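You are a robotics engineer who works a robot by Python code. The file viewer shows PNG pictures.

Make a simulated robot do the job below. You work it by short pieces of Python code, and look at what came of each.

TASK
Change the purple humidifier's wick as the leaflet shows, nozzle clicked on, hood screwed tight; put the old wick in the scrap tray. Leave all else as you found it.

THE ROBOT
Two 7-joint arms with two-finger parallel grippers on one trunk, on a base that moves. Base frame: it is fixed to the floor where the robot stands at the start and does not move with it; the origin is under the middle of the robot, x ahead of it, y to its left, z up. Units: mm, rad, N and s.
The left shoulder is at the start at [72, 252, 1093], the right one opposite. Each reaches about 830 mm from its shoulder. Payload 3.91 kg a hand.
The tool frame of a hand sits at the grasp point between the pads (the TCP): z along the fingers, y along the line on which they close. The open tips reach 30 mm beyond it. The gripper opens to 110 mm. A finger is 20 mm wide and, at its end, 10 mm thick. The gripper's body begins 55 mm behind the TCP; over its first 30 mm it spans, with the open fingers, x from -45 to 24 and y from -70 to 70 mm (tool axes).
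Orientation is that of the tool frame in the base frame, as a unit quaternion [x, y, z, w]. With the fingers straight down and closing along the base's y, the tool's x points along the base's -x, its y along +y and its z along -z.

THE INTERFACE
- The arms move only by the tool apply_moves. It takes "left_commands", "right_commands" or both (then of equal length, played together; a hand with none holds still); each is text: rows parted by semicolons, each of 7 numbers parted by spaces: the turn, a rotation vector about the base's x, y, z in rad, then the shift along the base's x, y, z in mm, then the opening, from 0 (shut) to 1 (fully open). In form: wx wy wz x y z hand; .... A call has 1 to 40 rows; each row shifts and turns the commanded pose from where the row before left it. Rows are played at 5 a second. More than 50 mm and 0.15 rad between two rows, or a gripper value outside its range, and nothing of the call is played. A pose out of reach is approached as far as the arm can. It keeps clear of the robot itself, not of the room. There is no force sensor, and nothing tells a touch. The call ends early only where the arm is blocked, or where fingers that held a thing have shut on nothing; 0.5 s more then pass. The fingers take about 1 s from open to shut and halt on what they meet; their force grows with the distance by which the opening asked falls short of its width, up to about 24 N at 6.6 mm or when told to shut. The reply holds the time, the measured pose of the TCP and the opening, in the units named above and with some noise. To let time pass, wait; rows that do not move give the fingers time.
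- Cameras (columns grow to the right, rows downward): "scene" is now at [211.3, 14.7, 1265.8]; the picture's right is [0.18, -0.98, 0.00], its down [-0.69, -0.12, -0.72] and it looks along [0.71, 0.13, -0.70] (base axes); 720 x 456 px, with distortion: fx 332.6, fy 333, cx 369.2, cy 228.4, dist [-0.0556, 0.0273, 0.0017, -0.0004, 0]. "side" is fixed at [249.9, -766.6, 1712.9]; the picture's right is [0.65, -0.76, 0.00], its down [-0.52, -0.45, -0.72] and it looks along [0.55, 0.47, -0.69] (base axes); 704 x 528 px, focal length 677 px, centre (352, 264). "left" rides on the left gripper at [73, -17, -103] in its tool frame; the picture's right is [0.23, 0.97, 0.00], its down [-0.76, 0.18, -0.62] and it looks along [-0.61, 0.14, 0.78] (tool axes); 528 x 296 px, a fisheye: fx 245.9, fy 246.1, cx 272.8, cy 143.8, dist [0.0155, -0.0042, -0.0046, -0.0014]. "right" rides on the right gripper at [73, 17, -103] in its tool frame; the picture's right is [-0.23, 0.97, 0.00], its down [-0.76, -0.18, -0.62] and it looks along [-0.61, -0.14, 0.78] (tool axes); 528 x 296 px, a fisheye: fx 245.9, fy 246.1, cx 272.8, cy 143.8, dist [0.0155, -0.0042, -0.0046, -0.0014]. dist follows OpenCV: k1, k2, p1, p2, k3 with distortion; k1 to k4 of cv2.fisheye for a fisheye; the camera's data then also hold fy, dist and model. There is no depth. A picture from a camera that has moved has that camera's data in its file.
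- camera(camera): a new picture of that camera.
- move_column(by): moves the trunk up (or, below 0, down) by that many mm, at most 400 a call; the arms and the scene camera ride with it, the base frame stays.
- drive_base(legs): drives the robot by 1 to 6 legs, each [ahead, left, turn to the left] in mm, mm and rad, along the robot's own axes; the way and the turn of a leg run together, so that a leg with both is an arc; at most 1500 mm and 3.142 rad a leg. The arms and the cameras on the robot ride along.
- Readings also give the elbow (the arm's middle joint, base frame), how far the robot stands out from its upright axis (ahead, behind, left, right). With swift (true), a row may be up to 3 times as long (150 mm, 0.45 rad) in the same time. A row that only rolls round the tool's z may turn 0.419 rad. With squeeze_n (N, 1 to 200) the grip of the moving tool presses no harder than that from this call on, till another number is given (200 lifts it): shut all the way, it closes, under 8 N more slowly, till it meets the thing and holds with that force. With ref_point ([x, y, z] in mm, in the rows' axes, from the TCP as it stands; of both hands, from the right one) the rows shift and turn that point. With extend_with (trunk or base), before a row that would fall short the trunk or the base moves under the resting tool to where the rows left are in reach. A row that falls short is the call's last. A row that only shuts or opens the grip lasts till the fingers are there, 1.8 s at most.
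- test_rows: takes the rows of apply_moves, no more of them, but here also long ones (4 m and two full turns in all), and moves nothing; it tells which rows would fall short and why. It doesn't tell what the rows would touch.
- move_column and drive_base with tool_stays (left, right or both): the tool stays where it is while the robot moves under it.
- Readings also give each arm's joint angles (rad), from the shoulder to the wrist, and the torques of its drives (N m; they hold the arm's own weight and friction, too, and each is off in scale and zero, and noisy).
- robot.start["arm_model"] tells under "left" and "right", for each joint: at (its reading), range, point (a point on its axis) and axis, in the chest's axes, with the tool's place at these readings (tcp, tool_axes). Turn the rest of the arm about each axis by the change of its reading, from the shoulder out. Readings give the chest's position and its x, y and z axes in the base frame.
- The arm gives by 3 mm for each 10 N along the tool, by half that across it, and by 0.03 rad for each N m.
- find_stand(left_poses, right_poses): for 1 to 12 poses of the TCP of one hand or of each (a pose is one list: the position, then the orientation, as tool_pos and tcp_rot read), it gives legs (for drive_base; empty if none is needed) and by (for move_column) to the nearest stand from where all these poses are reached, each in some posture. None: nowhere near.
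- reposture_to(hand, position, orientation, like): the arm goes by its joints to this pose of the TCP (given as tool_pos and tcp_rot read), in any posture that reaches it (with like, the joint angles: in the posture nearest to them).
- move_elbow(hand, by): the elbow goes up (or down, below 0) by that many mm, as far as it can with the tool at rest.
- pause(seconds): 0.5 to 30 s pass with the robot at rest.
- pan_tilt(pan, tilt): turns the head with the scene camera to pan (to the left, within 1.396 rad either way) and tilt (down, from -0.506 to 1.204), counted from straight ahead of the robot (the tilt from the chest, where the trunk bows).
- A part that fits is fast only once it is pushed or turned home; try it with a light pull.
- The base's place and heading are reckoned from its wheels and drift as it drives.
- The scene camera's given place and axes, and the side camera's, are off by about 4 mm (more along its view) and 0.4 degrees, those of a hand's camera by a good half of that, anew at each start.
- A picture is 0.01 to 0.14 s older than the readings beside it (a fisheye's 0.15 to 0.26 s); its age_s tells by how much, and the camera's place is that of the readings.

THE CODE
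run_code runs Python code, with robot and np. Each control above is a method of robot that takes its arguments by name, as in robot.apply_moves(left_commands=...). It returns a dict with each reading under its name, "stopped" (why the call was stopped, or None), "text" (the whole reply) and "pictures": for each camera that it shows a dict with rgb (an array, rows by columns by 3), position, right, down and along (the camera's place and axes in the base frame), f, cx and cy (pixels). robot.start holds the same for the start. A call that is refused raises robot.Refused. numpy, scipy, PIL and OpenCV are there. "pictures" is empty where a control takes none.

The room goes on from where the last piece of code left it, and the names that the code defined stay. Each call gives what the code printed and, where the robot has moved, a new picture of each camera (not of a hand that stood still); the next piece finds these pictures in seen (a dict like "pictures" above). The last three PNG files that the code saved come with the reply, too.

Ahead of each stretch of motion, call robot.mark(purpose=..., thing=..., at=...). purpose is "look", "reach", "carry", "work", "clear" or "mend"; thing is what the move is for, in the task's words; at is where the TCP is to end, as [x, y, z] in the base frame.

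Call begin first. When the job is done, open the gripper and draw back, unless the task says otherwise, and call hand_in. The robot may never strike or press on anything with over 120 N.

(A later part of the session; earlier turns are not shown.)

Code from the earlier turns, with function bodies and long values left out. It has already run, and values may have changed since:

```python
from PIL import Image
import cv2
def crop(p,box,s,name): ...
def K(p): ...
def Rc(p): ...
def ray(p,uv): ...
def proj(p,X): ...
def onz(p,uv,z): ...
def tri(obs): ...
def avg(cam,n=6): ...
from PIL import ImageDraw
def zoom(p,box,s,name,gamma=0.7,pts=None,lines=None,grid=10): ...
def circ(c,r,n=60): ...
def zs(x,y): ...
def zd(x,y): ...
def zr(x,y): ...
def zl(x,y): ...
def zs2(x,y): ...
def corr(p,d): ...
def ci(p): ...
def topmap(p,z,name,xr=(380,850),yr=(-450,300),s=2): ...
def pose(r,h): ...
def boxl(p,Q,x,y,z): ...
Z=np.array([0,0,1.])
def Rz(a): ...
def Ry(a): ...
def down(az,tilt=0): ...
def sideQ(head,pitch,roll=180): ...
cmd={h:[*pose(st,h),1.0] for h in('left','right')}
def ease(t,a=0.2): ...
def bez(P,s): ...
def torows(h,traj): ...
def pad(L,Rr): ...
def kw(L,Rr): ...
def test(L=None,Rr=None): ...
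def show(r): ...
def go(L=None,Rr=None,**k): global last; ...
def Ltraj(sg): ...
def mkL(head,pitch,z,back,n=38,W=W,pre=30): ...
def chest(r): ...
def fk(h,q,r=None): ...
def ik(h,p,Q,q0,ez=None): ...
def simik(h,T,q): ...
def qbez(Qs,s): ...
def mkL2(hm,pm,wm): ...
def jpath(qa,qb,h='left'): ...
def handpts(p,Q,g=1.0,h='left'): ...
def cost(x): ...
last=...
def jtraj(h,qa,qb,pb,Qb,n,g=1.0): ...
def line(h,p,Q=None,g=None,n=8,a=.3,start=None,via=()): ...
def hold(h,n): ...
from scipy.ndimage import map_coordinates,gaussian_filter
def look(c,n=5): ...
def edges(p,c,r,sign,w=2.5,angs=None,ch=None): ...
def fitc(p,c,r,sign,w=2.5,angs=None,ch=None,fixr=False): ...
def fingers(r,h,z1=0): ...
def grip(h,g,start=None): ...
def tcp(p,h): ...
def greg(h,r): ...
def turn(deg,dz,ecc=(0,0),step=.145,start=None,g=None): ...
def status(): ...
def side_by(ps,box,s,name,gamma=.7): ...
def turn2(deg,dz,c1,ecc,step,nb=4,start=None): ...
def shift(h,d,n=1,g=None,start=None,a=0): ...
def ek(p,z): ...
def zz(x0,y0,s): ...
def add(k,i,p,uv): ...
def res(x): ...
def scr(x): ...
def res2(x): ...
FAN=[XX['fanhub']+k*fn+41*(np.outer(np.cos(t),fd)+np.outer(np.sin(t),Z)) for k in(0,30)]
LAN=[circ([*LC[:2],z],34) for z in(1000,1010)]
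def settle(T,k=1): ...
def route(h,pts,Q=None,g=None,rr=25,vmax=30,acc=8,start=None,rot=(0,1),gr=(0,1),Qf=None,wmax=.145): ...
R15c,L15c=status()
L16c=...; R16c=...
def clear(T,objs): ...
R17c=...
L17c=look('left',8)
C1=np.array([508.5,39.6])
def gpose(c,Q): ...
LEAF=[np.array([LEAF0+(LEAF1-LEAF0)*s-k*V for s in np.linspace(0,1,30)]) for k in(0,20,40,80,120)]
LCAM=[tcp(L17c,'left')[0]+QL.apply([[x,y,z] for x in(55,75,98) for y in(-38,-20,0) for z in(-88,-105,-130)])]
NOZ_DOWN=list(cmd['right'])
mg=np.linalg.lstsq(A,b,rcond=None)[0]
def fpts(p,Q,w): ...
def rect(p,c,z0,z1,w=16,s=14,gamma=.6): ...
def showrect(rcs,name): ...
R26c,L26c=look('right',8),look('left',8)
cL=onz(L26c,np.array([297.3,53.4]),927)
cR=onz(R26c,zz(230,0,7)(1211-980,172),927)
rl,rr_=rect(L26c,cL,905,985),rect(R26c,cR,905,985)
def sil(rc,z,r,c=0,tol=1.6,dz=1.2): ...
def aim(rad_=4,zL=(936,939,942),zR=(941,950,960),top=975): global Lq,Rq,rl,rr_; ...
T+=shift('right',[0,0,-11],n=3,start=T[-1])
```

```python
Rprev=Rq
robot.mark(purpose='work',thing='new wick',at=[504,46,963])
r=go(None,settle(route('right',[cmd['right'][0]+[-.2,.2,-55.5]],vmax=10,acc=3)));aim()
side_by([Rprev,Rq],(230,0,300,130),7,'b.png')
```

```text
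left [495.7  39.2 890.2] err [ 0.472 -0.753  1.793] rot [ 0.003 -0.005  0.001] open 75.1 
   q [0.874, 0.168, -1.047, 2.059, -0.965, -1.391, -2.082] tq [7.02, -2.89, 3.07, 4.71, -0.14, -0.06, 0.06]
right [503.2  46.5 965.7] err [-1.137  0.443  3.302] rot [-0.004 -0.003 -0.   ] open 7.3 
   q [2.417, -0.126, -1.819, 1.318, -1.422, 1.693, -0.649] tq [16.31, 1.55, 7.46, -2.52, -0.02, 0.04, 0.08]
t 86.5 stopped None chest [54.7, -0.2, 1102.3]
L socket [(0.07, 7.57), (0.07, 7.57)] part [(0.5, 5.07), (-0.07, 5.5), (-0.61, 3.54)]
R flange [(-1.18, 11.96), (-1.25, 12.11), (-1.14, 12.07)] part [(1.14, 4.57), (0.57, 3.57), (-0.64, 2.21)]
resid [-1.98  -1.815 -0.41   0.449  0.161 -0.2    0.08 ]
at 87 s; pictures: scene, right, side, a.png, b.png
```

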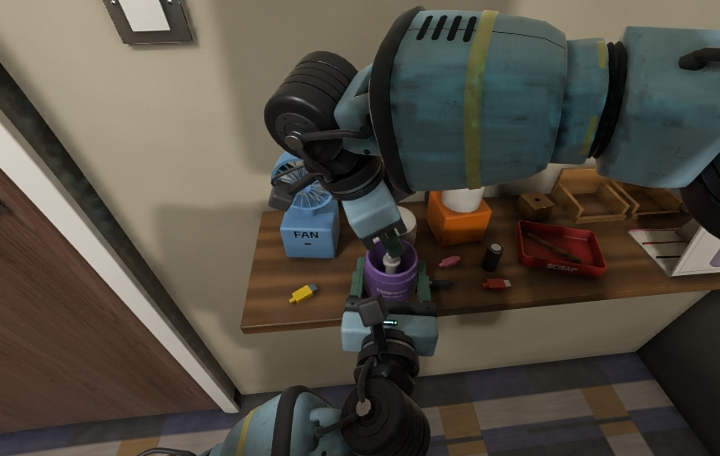

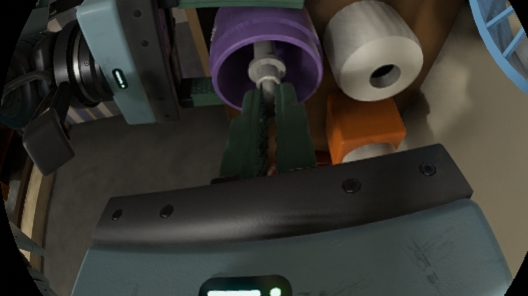

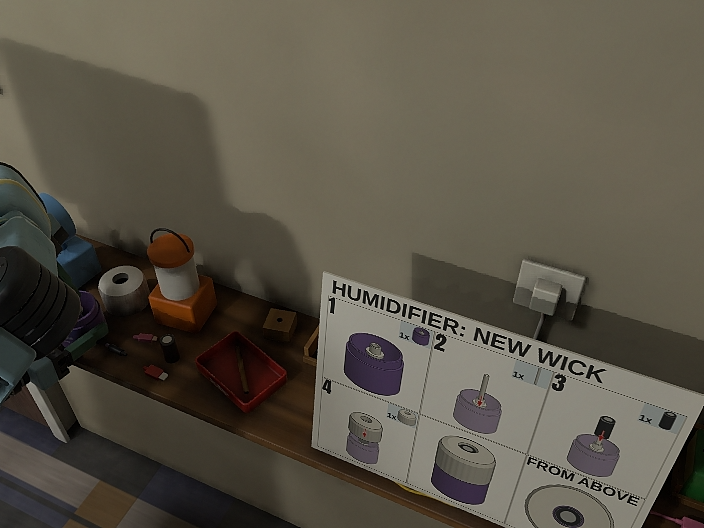

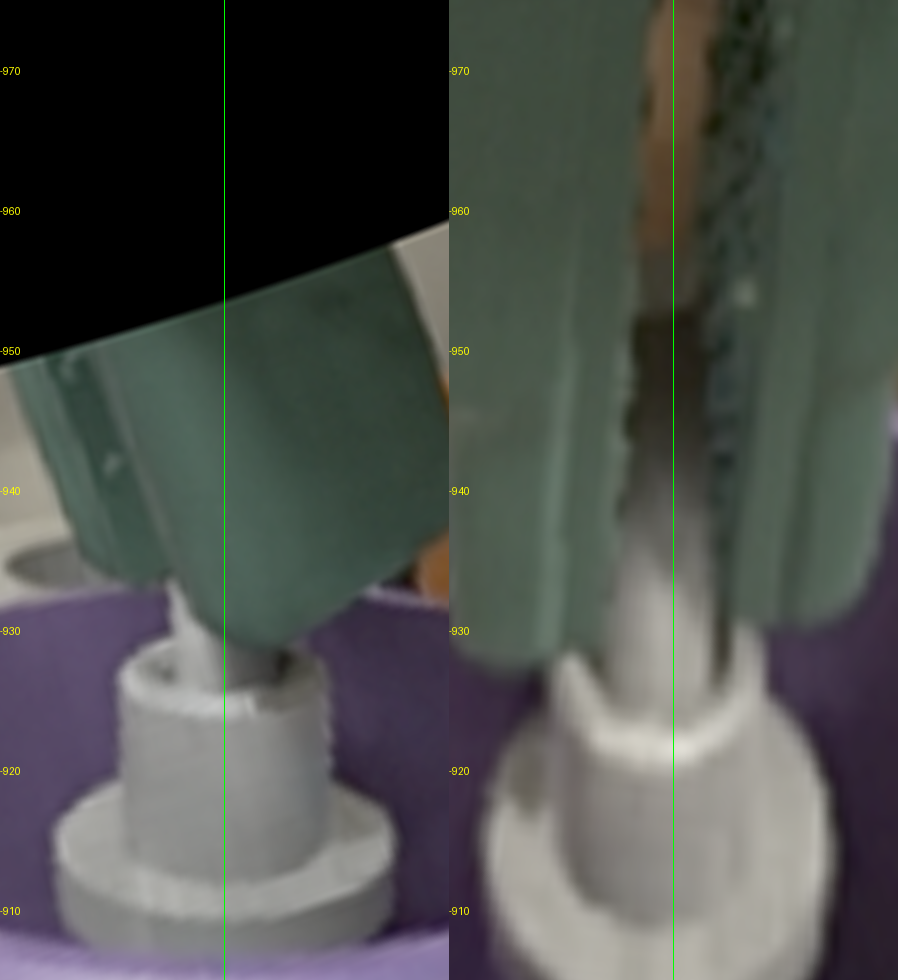

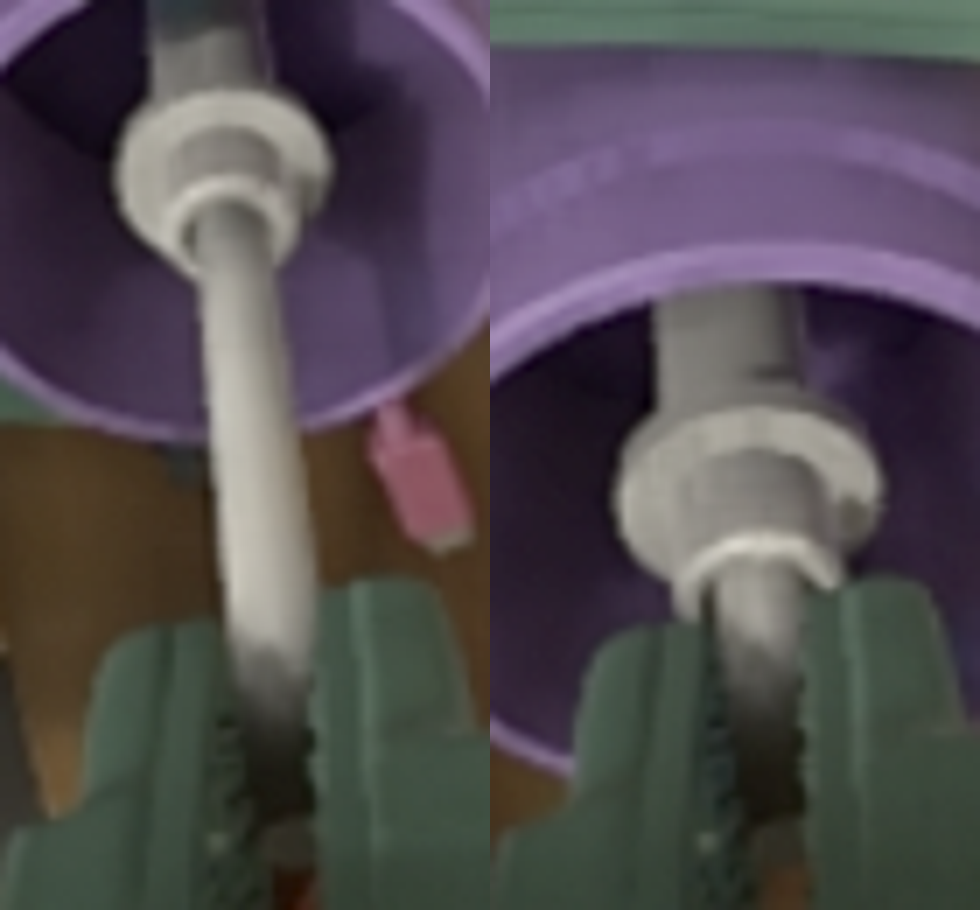

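```python
robot.mark(purpose='clear',thing='new wick',at=[504,46,963])
r=go(None,shift('right',[0,0,1.5],g=.1)+[(cmd['right'][0]+[0,0,1.5],cmd['right'][1],.25)],squeeze_n=200)
p0=cmd['right'][0];pN=NOZ_DOWN[0]+[0,0,1.5]
T=route('right',[p0+[0,0,45],[530,-60,1010],[*pN[:2],975],pN],Q=down(175),g=.38,rr=[22,35,25],vmax=30,acc=5,rot=(.12,.72),gr=(.1,.5))
print(len(T),clear(T,(LAN,LEAF,FAN,LCAM)));rt=test(None,T)
if 'every row is in reach' in rt['text']:
    robot.mark(purpose='reach',thing='nozzle',at=pN.round().tolist())
    r=go(None,settle(T));R27c,L27c=status()
    side_by([L17c,L27c],(260,0,350,100),8,'a.png');side_by([R17c,R27c],(210,50,330,170),6,'b.png')
    for p in(R17c,R27c):
        P_,Q_=tcp(p,'right');c,rr,e=fitc(p,P_-[0,0,4],7,-1,w=3);print(Q_.inv().apply(c-P_),rr)
```

```text
left [495.7  39.2 890.2] err [ 0.472 -0.753  1.793] rot [ 0.004 -0.004  0.003] open 75.1 
   q [0.874, 0.168, -1.047, 2.061, -0.965, -1.391, -2.082] tq [7.23, -2.69, 3.14, 4.34, -0.07, -0.07, 0.0]
right [504.2  45.9 964.1] err [-0.137 -0.157  0.202] rot [-0.004 -0.003 -0.   ] open 27.9 
   q [2.417, -0.126, -1.819, 1.321, -1.422, 1.691, -0.646] tq [17.98, 2.94, 8.77, -1.76, -0.14, 0.34, 0.23]
t 87.2 stopped None chest [55.1, -0.2, 1102.1]
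18 [ 17. 209.  31.  24.]
every row is in reach
left [495.6  39.3 890.2] err [ 0.372 -0.653  1.793] rot [ 0.003 -0.005  0.001] open 75.1 
   q [0.867, 0.171, -1.051, 2.053, -0.969, -1.388, -2.072] tq [7.18, -2.78, 3.0, 4.48, 0.07, -0.02, 0.07]
right [ 566.7 -110.   907.5] err [-1.3  0.   0. ] rot [-0.    -0.004 -0.005] open 42.2 
   q [2.197, 0.414, -1.716, 1.466, -1.47, 1.477, -2.011] tq [20.29, -0.4, 9.83, -0.44, 0.08, 0.07, 0.11]
t 91.3 stopped None chest [53.8, 1.3, 1104.4]
R true [ 568.003 -110.699  908.126] -cmd [ 0.003 -0.699  0.626] [-0.002 -0.001 -0.003] | L true [494.117  40.042 888.744] [ 0.001 -0.001  0.004]
resid [-0.373 -0.494  0.668  0.439  0.082  0.07   0.11 ]
[-3.214  0.03   4.006] 7.0404965394056385
[-1.507  0.846  4.   ] 6.93300897250843
at 91 s; pictures: scene, right, side, a.png, b.png
```

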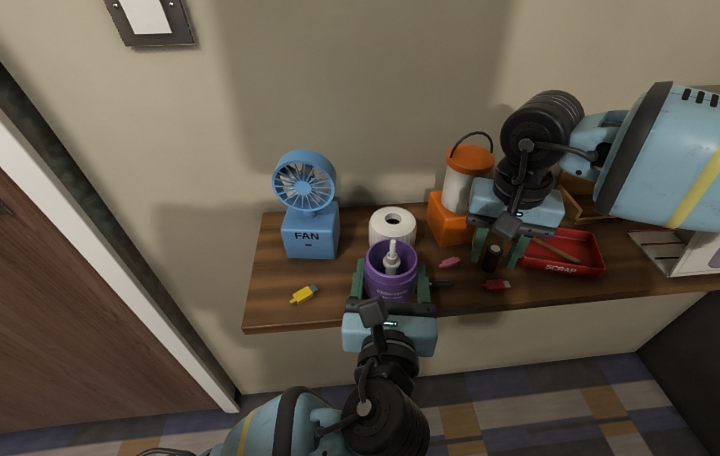

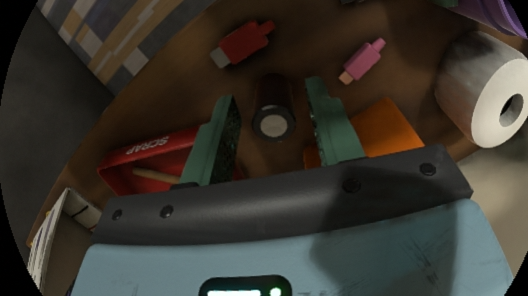

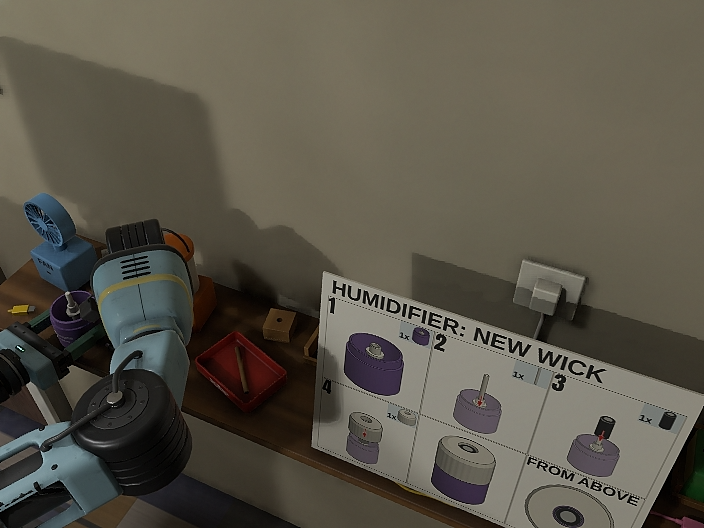

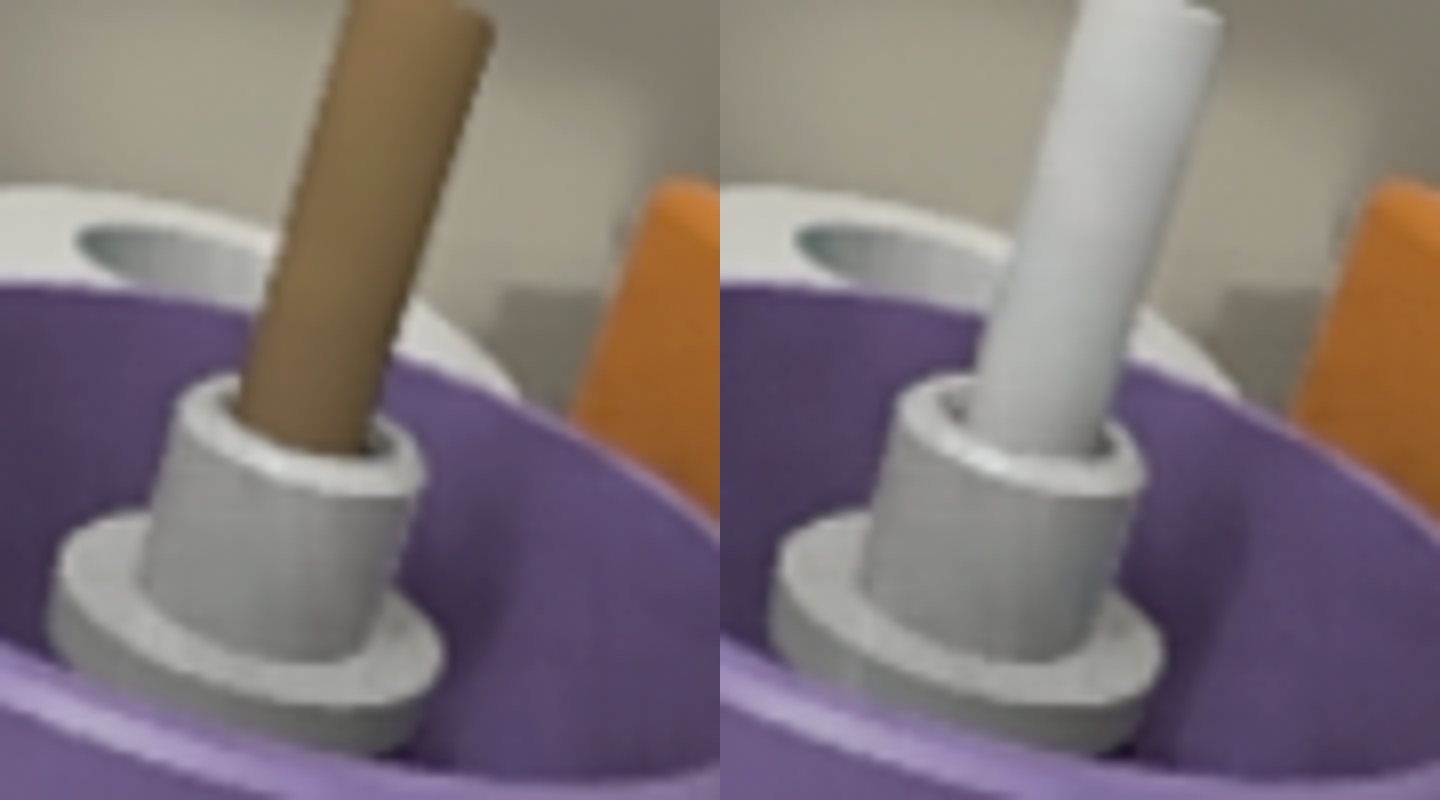

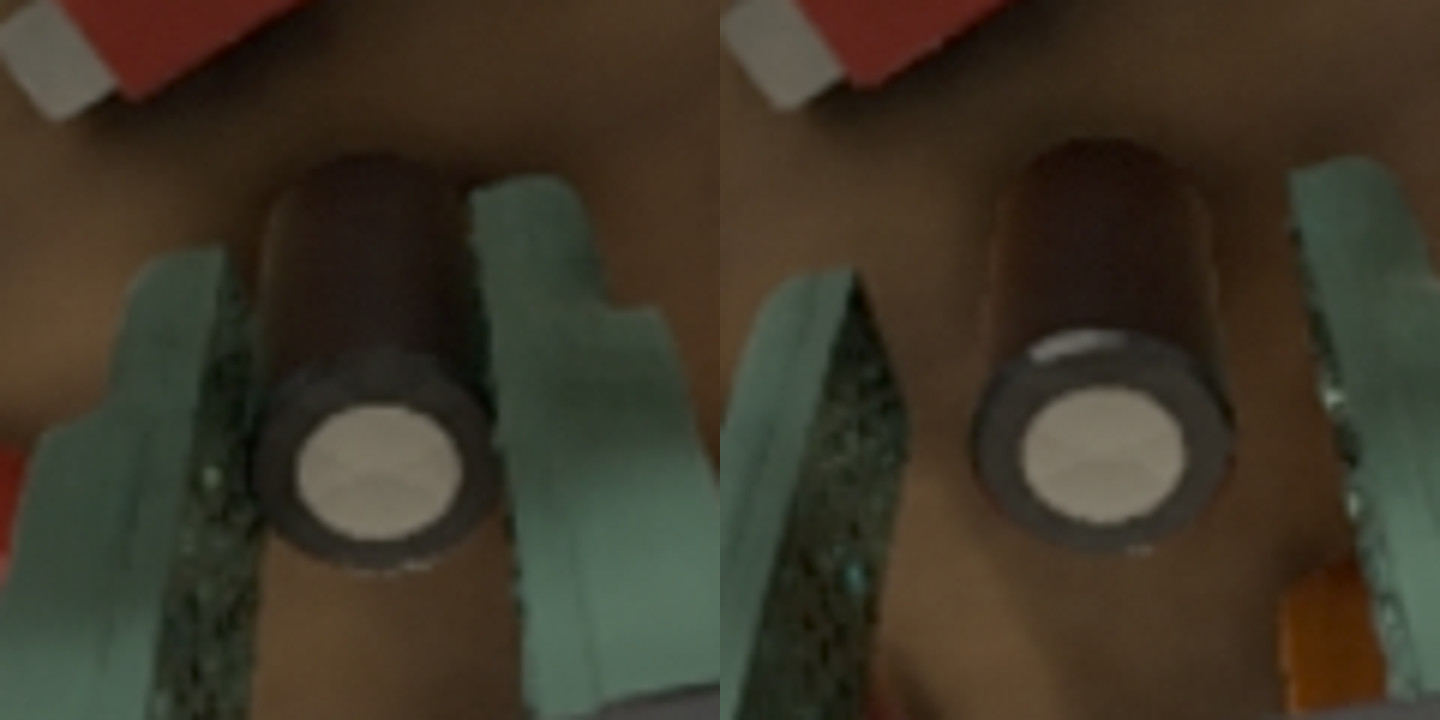

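```python
T=shift('right',[0,.8,0],g=.3);T+=grip('right',0,T[-1])
r=go(None,settle(T,2));R28c=look('right')
pz=np.array([507.9,41.7,1011]);p0=cmd['right'][0]
T=route('right',[[*p0[:2],985],[530,-70,1030],[*pz[:2],1032],pz],Q=down(130),rr=[35,45,16],vmax=28,acc=5,rot=(.35,.85))
print(len(T),clear(T,(LAN,LEAF,FAN,LCAM)))
if 20<r['right_opening']<25:
    robot.mark(purpose='carry',thing='nozzle',at=pz.round().tolist())
    r=go(None,settle(T));R29c,L29c=status();S29c=look('scene')
    side_by([R16c,R28c,R29c],(220,20,320,160),5,'b.png')
    rs=rect(S29c,C1,900,990,w=24,s=10);rr_=rect(R29c,C1,900,990,w=24,s=10);showrect([rs,rr_,rect(L16c,C1,900,990,w=24,s=10),rect(R16c,C1,900,990,w=24,s=10)],'a.png')
```

```text
left [495.6  39.3 890.2] err [ 0.372 -0.653  1.793] rot [ 0.004 -0.004  0.003] open 75.1 
   q [0.867, 0.171, -1.051, 2.053, -0.969, -1.388, -2.072] tq [7.0, -2.79, 3.08, 4.56, 0.01, 0.03, 0.05]
right [ 567.6 -109.3  906.9] err [-0.4 -0.1 -0.6] rot [-0.    -0.006 -0.005] open 23.2 
   q [2.197, 0.412, -1.716, 1.47, -1.47, 1.477, -2.005] tq [20.95, -0.7, 10.12, -1.08, 0.18, 0.1, 0.09]
t 92.7 stopped None chest [53.8, 1.3, 1104.4]
17 [ 17. 210.  70.  76.]
left [495.7  39.3 890.2] err [ 0.472 -0.653  1.793] rot [ 0.004 -0.004  0.003] open 75.1 
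   q [0.873, 0.168, -1.049, 2.059, -0.967, -1.391, -2.08] tq [7.21, -2.9, 3.09, 4.71, 0.02, 0.01, 0.09]
right [ 508.1   40.7 1012.7] err [ 0.2 -1.   1.7] rot [-0.003 -0.001 -0.005] open 23.2 
   q [2.412, 0.065, -1.662, 1.354, -1.253, 1.576, -0.99] tq [19.1, 1.22, 9.11, -1.8, 0.12, 0.03, 0.13]
t 96.4 stopped None chest [54.4, 0.1, 1104.5]
R true [ 507.759   38.792 1013.059] -cmd [-0.141 -2.908  2.059] [-0.004  0.    -0.005] | L true [494.123  40.046 888.751] [ 0.001 -0.001  0.004]
resid [-0.096 -1.153  0.545  0.666  0.122  0.026  0.13 ]
at 96 s; pictures: scene, right, side, b.png, a.png
```

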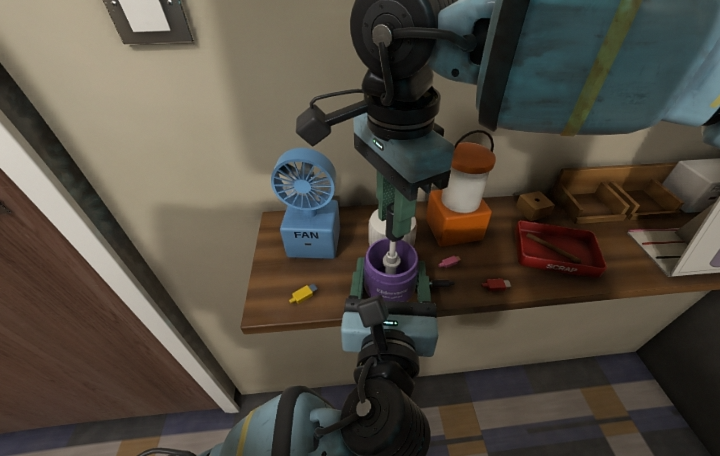

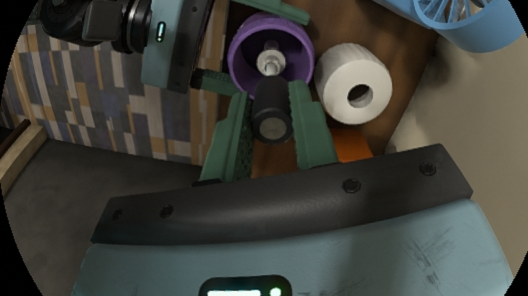

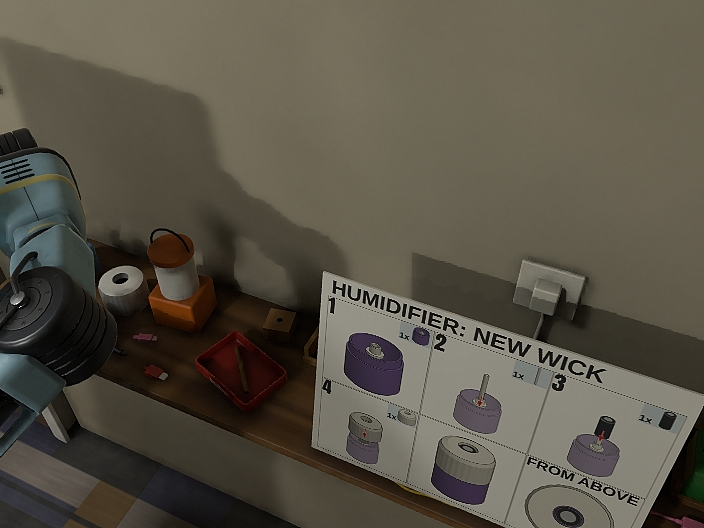

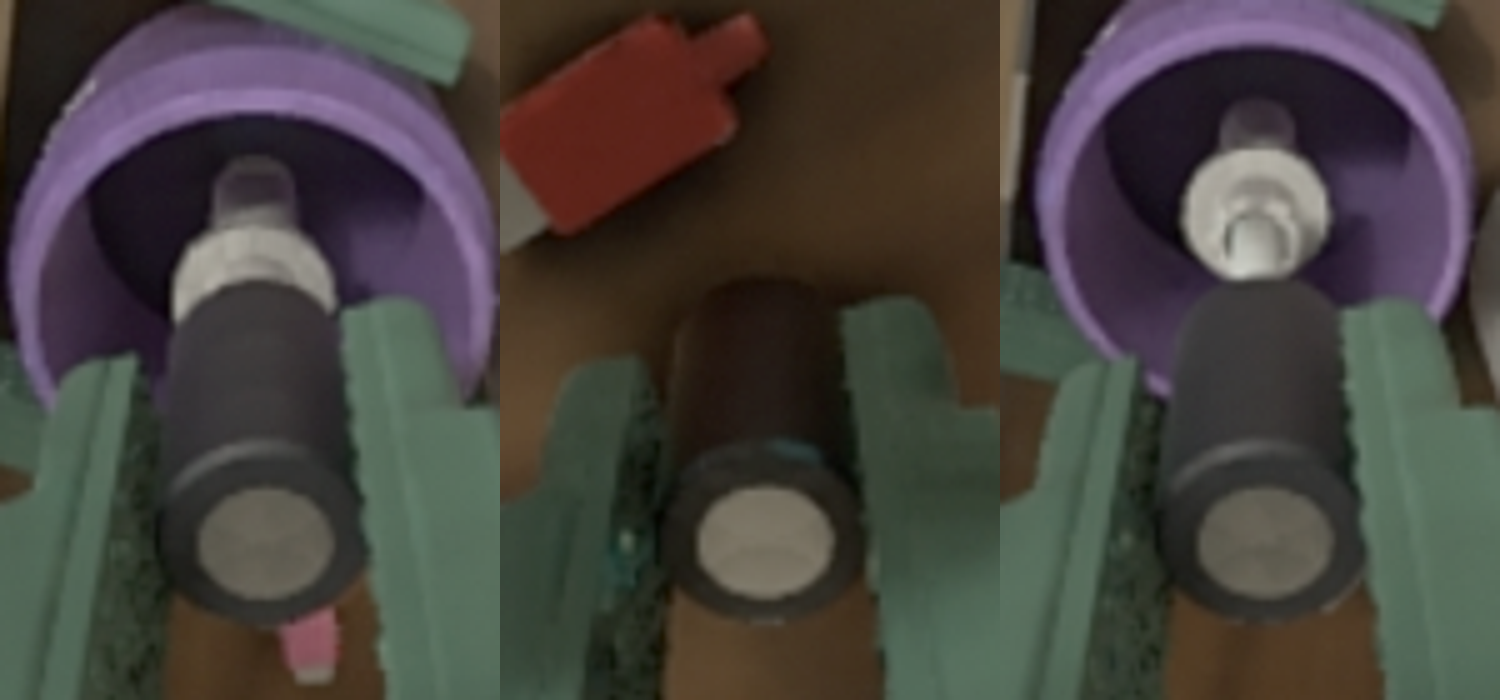

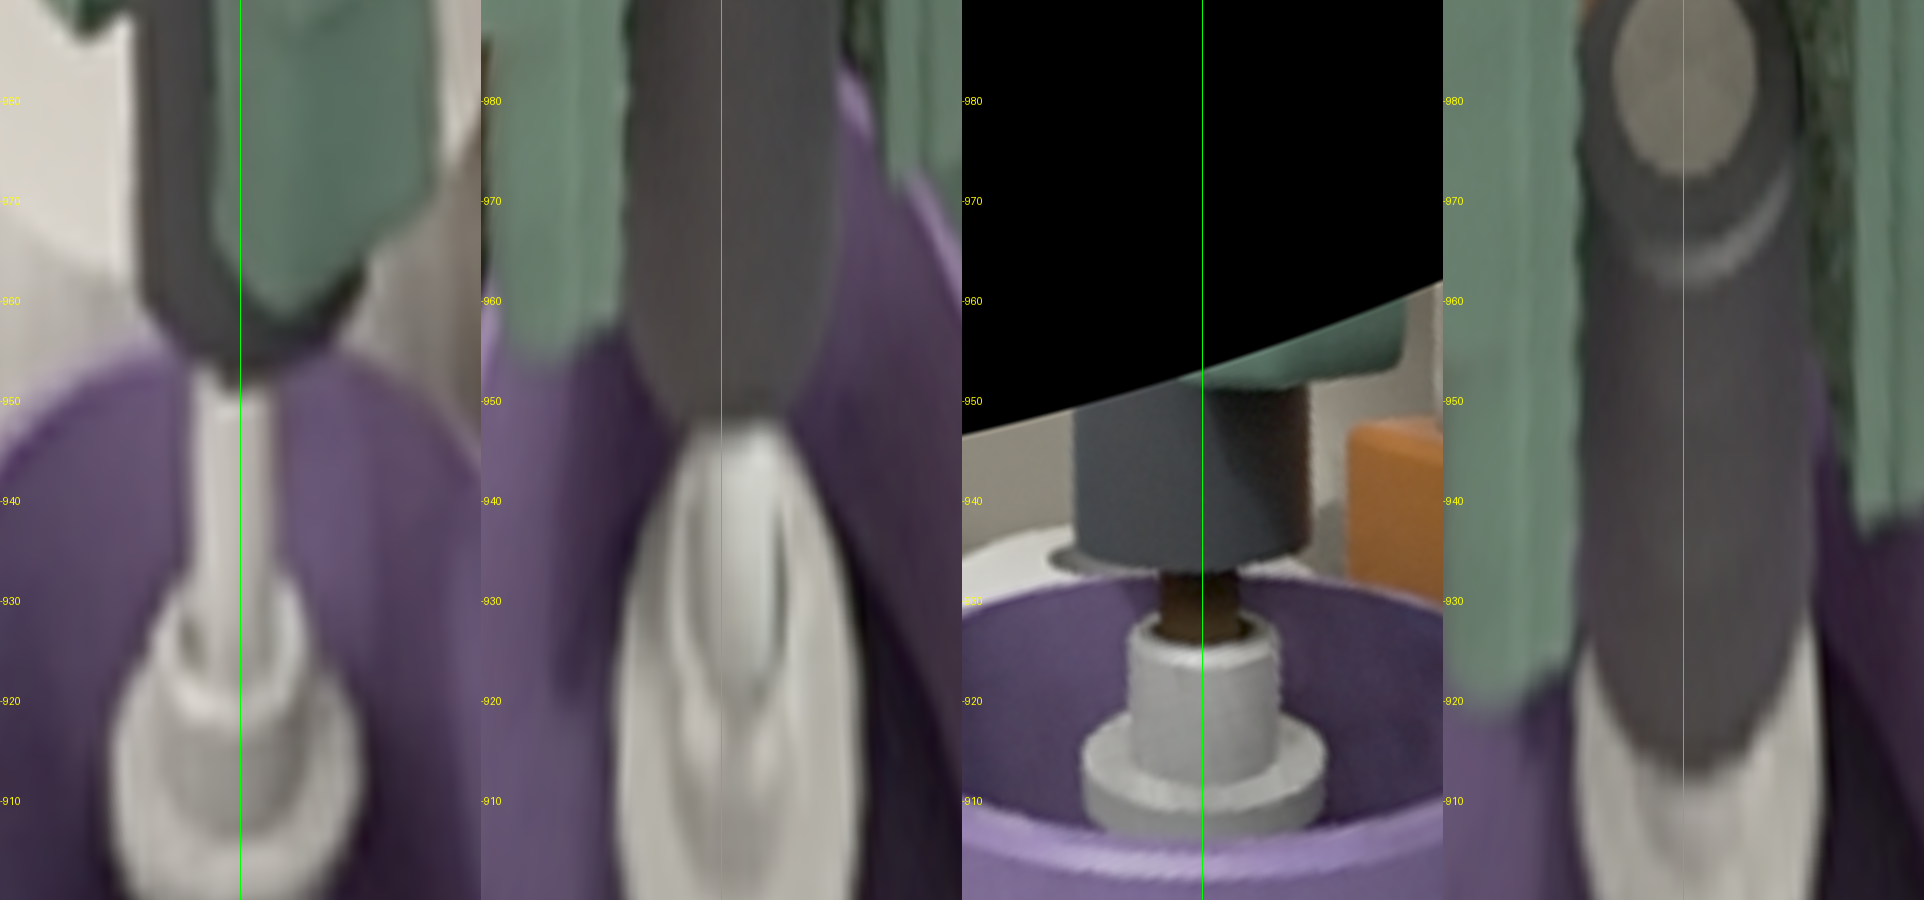

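```python
def aimN(zL=(937,940,943),zR=(936,940,944)):
    global Rq,Lq
    Rq,Lq=look('right',6),look('left',6)
    cL=onz(Lq,np.array([297.6,53.5]),927)
    rl,rr_=rect(Lq,cL,895,985,w=20,s=12,gamma=.45),rect(Rq,cL,895,985,w=20,s=12,gamma=.45);showrect([rl,rr_],'a.png')
    print('L flange',[sil(rl,z,12) for z in(912,913.5)],'socket',[sil(rl,z,7.5) for z in(921,923)],'part',[sil(rl,z,11.8,tol=2.5) for z in zL],rl[3])
    P_,Q_=tcp(Rq,'right');c,_,_=fitc(Rq,P_+Q_.apply([-3,0,4]),7,-1,w=2)
    print('R flange',[sil(rr_,z,12.1,tol=3) for z in(909,912,915)],'part',[sil(rr_,z,11.8,tol=3) for z in zR],'top',(c-cL)@rr_[3],rr_[3])
    print('resid',last['right_joint torques']-greg('right',last)@mg)
robot.mark(purpose='carry',thing='nozzle',at=[506,43,983])
T=shift('right',[-1.5,1.6,-4],n=2);T+=route('right',[T[-1][0]-24*Z],vmax=8,acc=4,start=T[-1])
r=go(None,settle(T,2));aimN()
```

```text
left [495.6  39.3 890.2] err [ 0.372 -0.653  1.793] rot [ 0.002 -0.003  0.001] open 75.1 
   q [0.873, 0.168, -1.049, 2.059, -0.967, -1.391, -2.08] tq [7.3, -2.66, 2.98, 4.42, -0.06, -0.02, 0.06]
right [506.   43.5 984.5] err [-0.4  0.2  1.5] rot [-0.003 -0.001 -0.005] open 23.2 
   q [2.37, 0.066, -1.686, 1.384, -1.288, 1.532, -0.969] tq [19.06, 1.3, 9.41, -2.15, 0.13, 0.1, 0.14]
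t 98.5 stopped None chest [54.4, 0.1, 1104.5]
L flange [(0.04, 12.04), (-0.0, 12.0)] socket [(0.08, 7.58), (0.08, 7.58)] part [(-0.83, 11.75), (-0.83, 11.67), (-0.88, 11.71)] [-0.063 -0.998  0.   ]
R flange [(0.67, 11.0), (0.62, 11.62), (0.58, 11.58)] part [(0.04, 11.12), (-0.0, 11.08), (-0.0, 10.92)] top -0.6919424906715449 [-0.896 -0.445  0.   ]
resid [-0.196 -0.775  0.688  0.077  0.131  0.097  0.14 ]
at 99 s; pictures: scene, right, side, a.png
```

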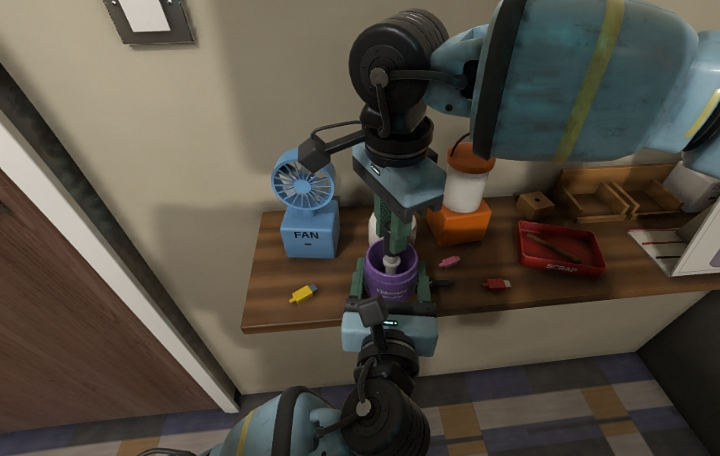

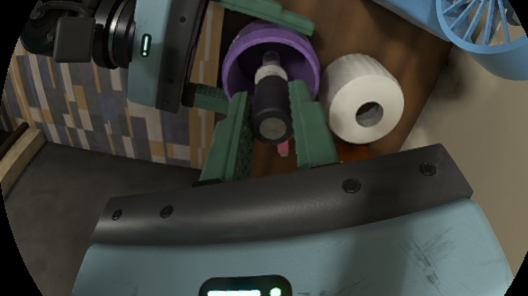

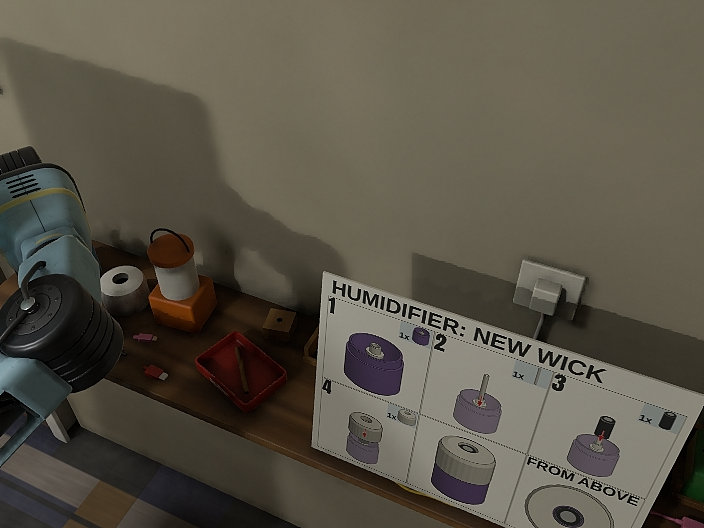

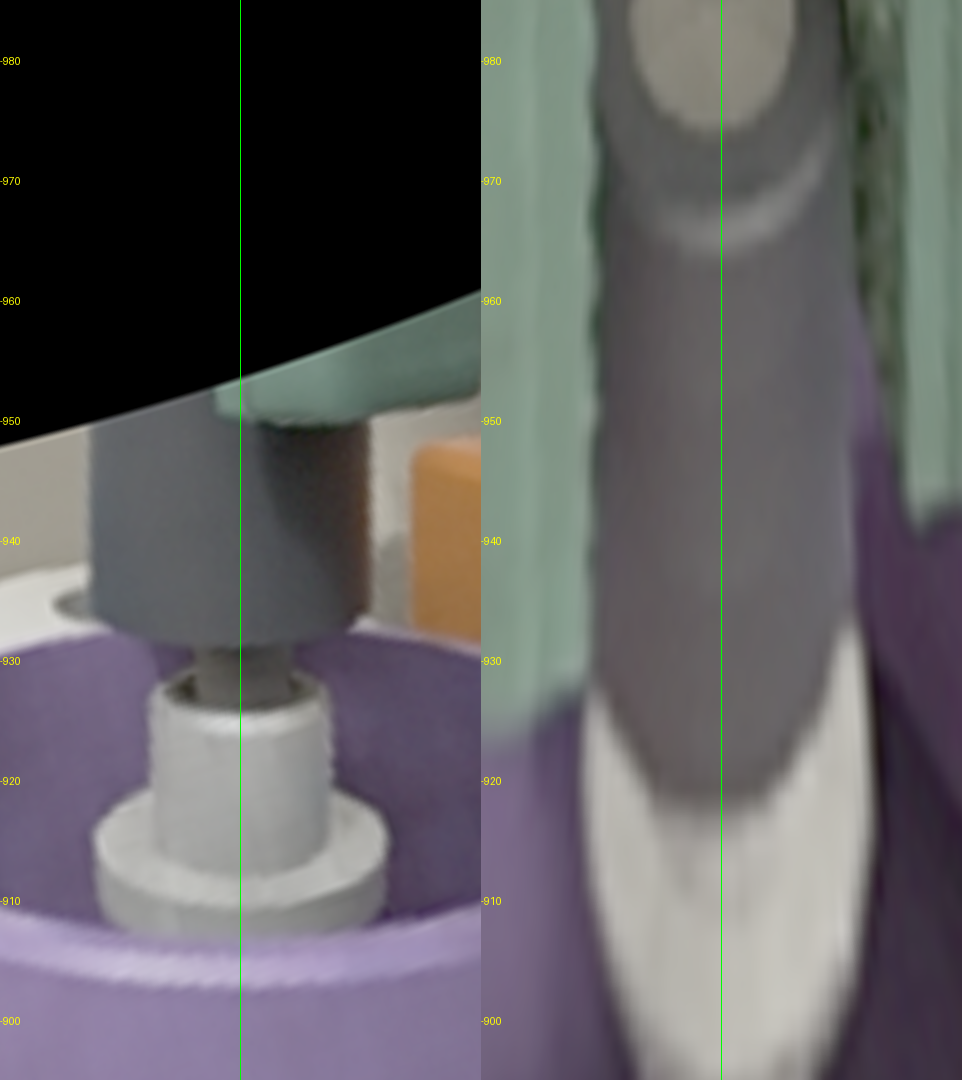

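```python
robot.mark(purpose='work',thing='nozzle',at=[506,42,960])
T=shift('right',[-.4,-.9,-3]);T+=shift('right',[0,0,-20],n=7,start=T[-1])
r=go(None,settle(T,2));aimN(zL=(919,921,923));R30c,L30c=Rq,Lq
side_by([L15c,L30c],(250,30,340,110),8,'b.png');side_by([R29c,R30c],(220,20,320,160),5,'c.png')
```

```text
left [495.7  39.5 890.2] err [ 0.472 -0.453  1.793] rot [ 0.002 -0.003  0.001] open 75.1 
   q [0.873, 0.168, -1.047, 2.058, -0.965, -1.389, -2.079] tq [7.26, -3.35, 2.86, 4.88, -0.07, 0.04, 0.03]
right [505.4  43.6 966.7] err [-0.6  1.2  6.7] rot [-0.003 -0.001 -0.003] open 23.2 
   q [2.34, 0.068, -1.703, 1.398, -1.314, 1.506, -0.96] tq [15.97, 0.25, 7.33, -0.25, -0.08, -0.45, 0.16]
t 100.6 stopped None chest [54.7, -0.1, 1103.2]
L flange [(0.04, 12.04), (0.08, 11.0)] socket [(-0.08, 8.5), (-0.42, 8.42)] part [(0.33, 12.0), (0.37, 11.96), (0.37, 11.79)] [-0.062 -0.998  0.   ]
R flange [(0.12, 11.12), (0.37, 11.29), (0.21, 11.37)] part [(-0.0, 11.08), (0.54, 10.87), (0.29, 10.96)] top -0.6257015148147984 [-0.894 -0.448  0.   ]
resid [-3.352 -1.594 -1.47   1.797 -0.079 -0.454  0.16 ]
at 101 s; pictures: scene, right, side, a.png, b.png, c.png
```

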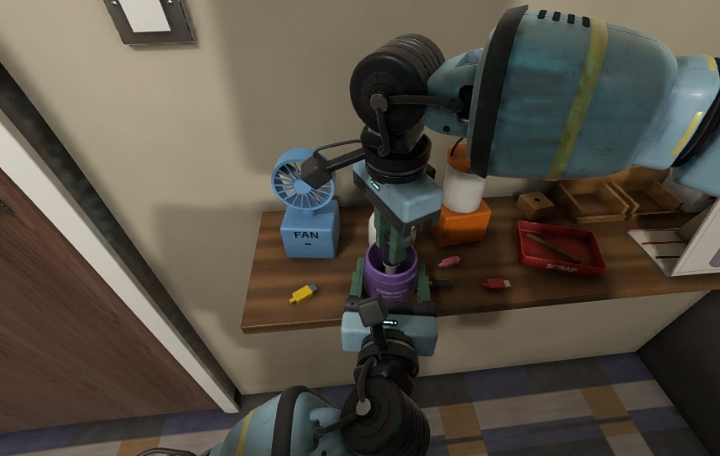

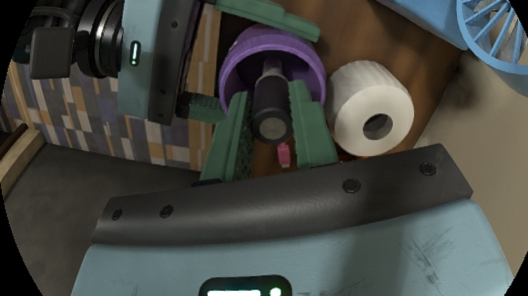

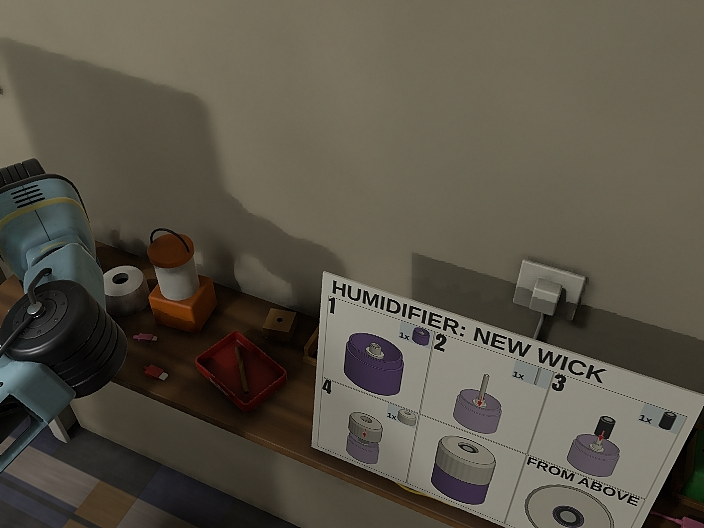

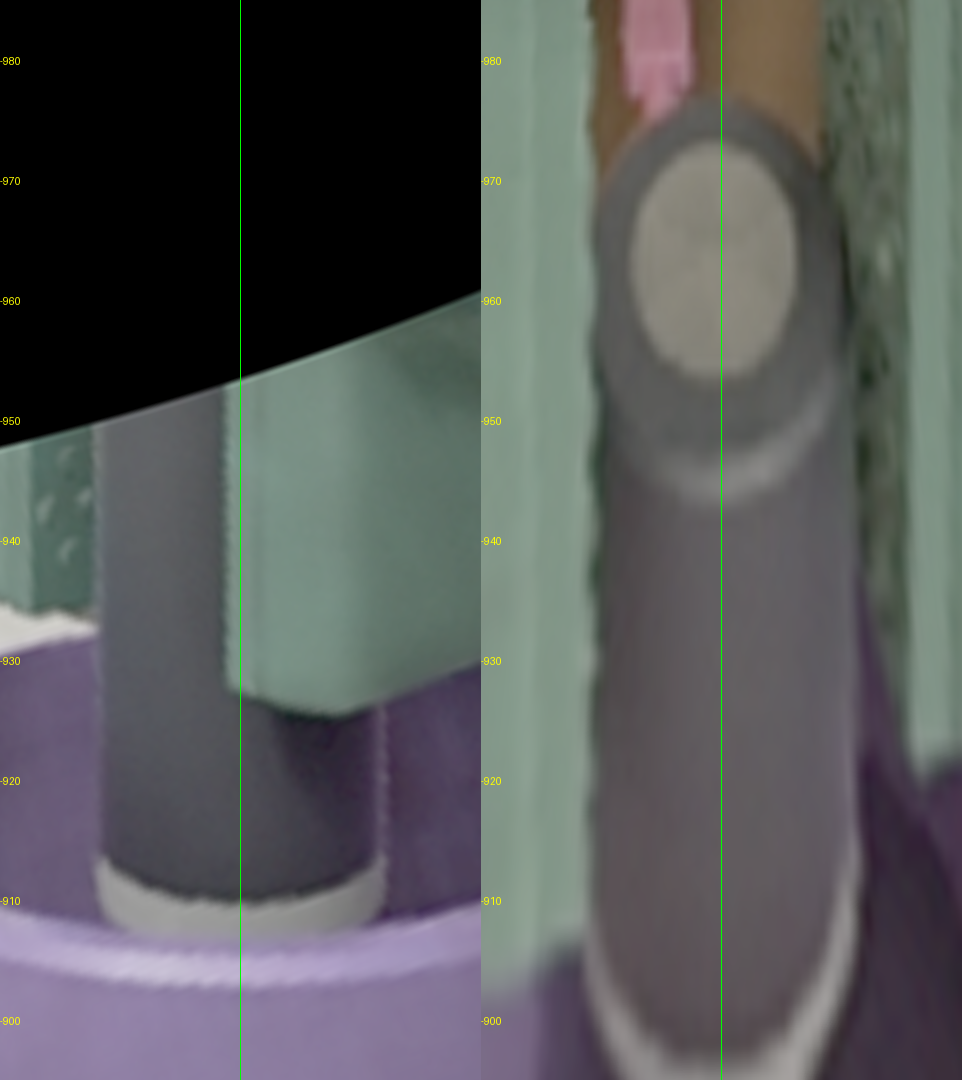

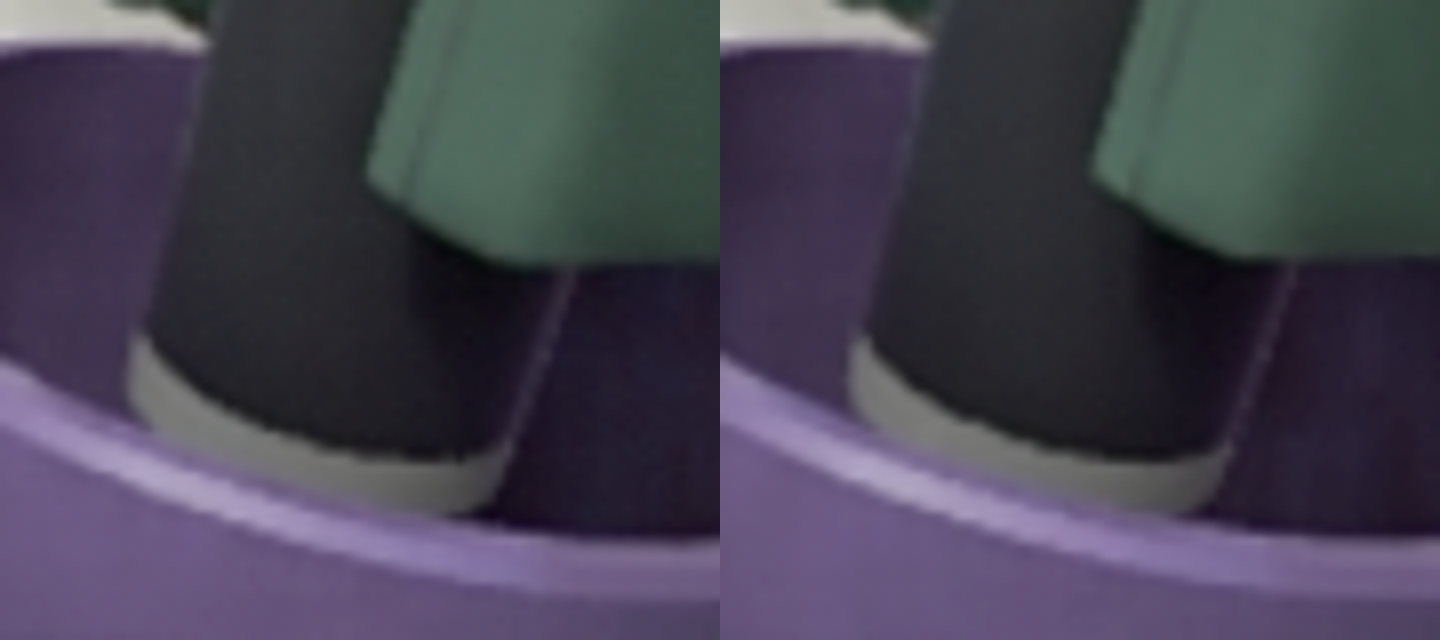

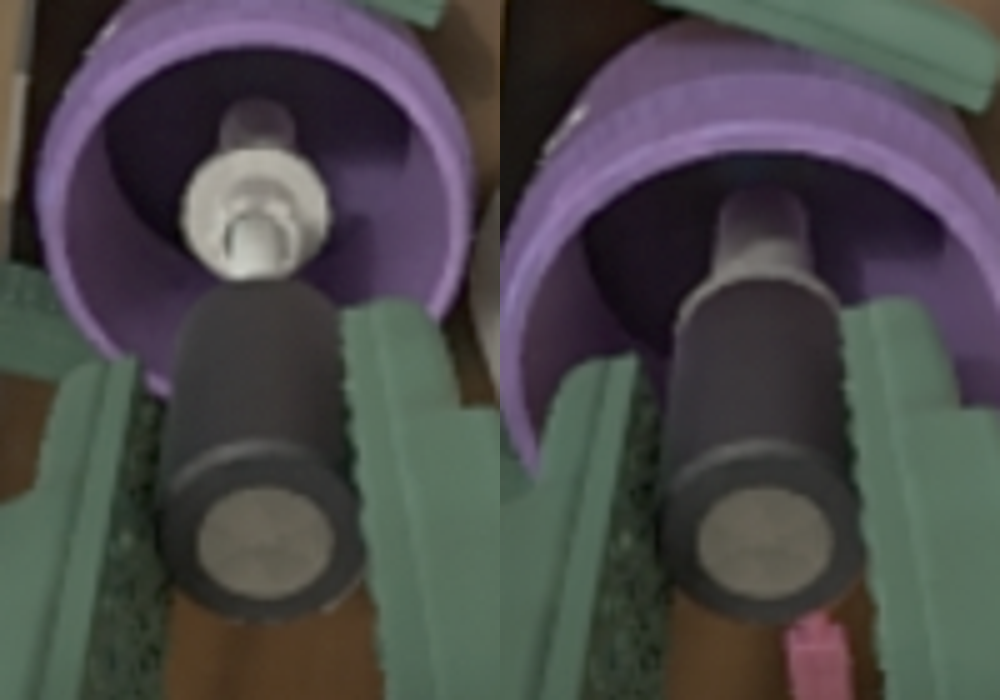

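```python
robot.mark(purpose='work',thing='nozzle',at=[506,42,956])
r=go(None,settle(shift('right',[0,0,-5],n=2),1));R31c,L31c=status()
robot.mark(purpose='work',thing='nozzle',at=[506,42,968])
r=go(None,settle(shift('right',[0,0,13],n=4),2));R32c,L32c=status()
side_by([L15c,L31c,L32c],(255,40,330,110),7,'b.png');side_by([R30c,R31c,R32c],(220,20,320,160),5,'c.png')
```

```text
left [495.6  39.5 890.2] err [ 0.372 -0.453  1.793] rot [ 0.002 -0.003  0.001] open 75.1 
   q [0.873, 0.169, -1.047, 2.056, -0.965, -1.389, -2.077] tq [7.37, -3.1, 2.36, 5.07, -0.14, 0.12, 0.01]
right [505.3  43.5 966.6] err [-0.7  1.1 11.6] rot [-0.003 -0.005 -0.007] open 23.2 
   q [2.339, 0.068, -1.703, 1.4, -1.318, 1.503, -0.958] tq [11.24, -0.86, 4.17, -0.49, -0.13, -0.62, 0.07]
t 101.3 stopped None chest [53.2, 0.0, 1103.4]
R true [505.159  41.713 965.878] -cmd [-0.841 -0.687 10.878] [-0.003 -0.002 -0.004] | L true [494.144  40.257 888.677] [ 0.    -0.002  0.005]
resid [-8.073 -2.702 -4.637  1.555 -0.126 -0.622  0.07 ]
left [495.9  39.3 891. ] err [ 0.672 -0.653  2.593] rot [-0.001 -0.008  0.006] open 75.1 
   q [0.871, 0.168, -1.051, 2.061, -0.972, -1.389, -2.075] tq [7.16, -2.44, 3.36, 3.52, 0.08, 0.05, -0.02]
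right [504.5  43.3 966.1] err [-1.5  0.9 -1.9] rot [-0.004 -0.003 -0.005] open 23.2 
   q [2.358, 0.07, -1.721, 1.408, -1.299, 1.491, -0.956] tq [21.98, 1.22, 12.13, -1.5, 0.67, 0.24, 0.09]
t 102.6 stopped None chest [55.5, 0.1, 1102.8]
R true [504.613  41.415 966.428] -cmd [-1.387 -0.985 -1.572] [-0.004 -0.001 -0.003] | L true [493.179  38.559 888.315] [-0.    -0.006  0.002]
resid [ 2.731 -0.744  3.365  0.698  0.674  0.236  0.09 ]
at 103 s; pictures: scene, left, side, b.png, c.png
```

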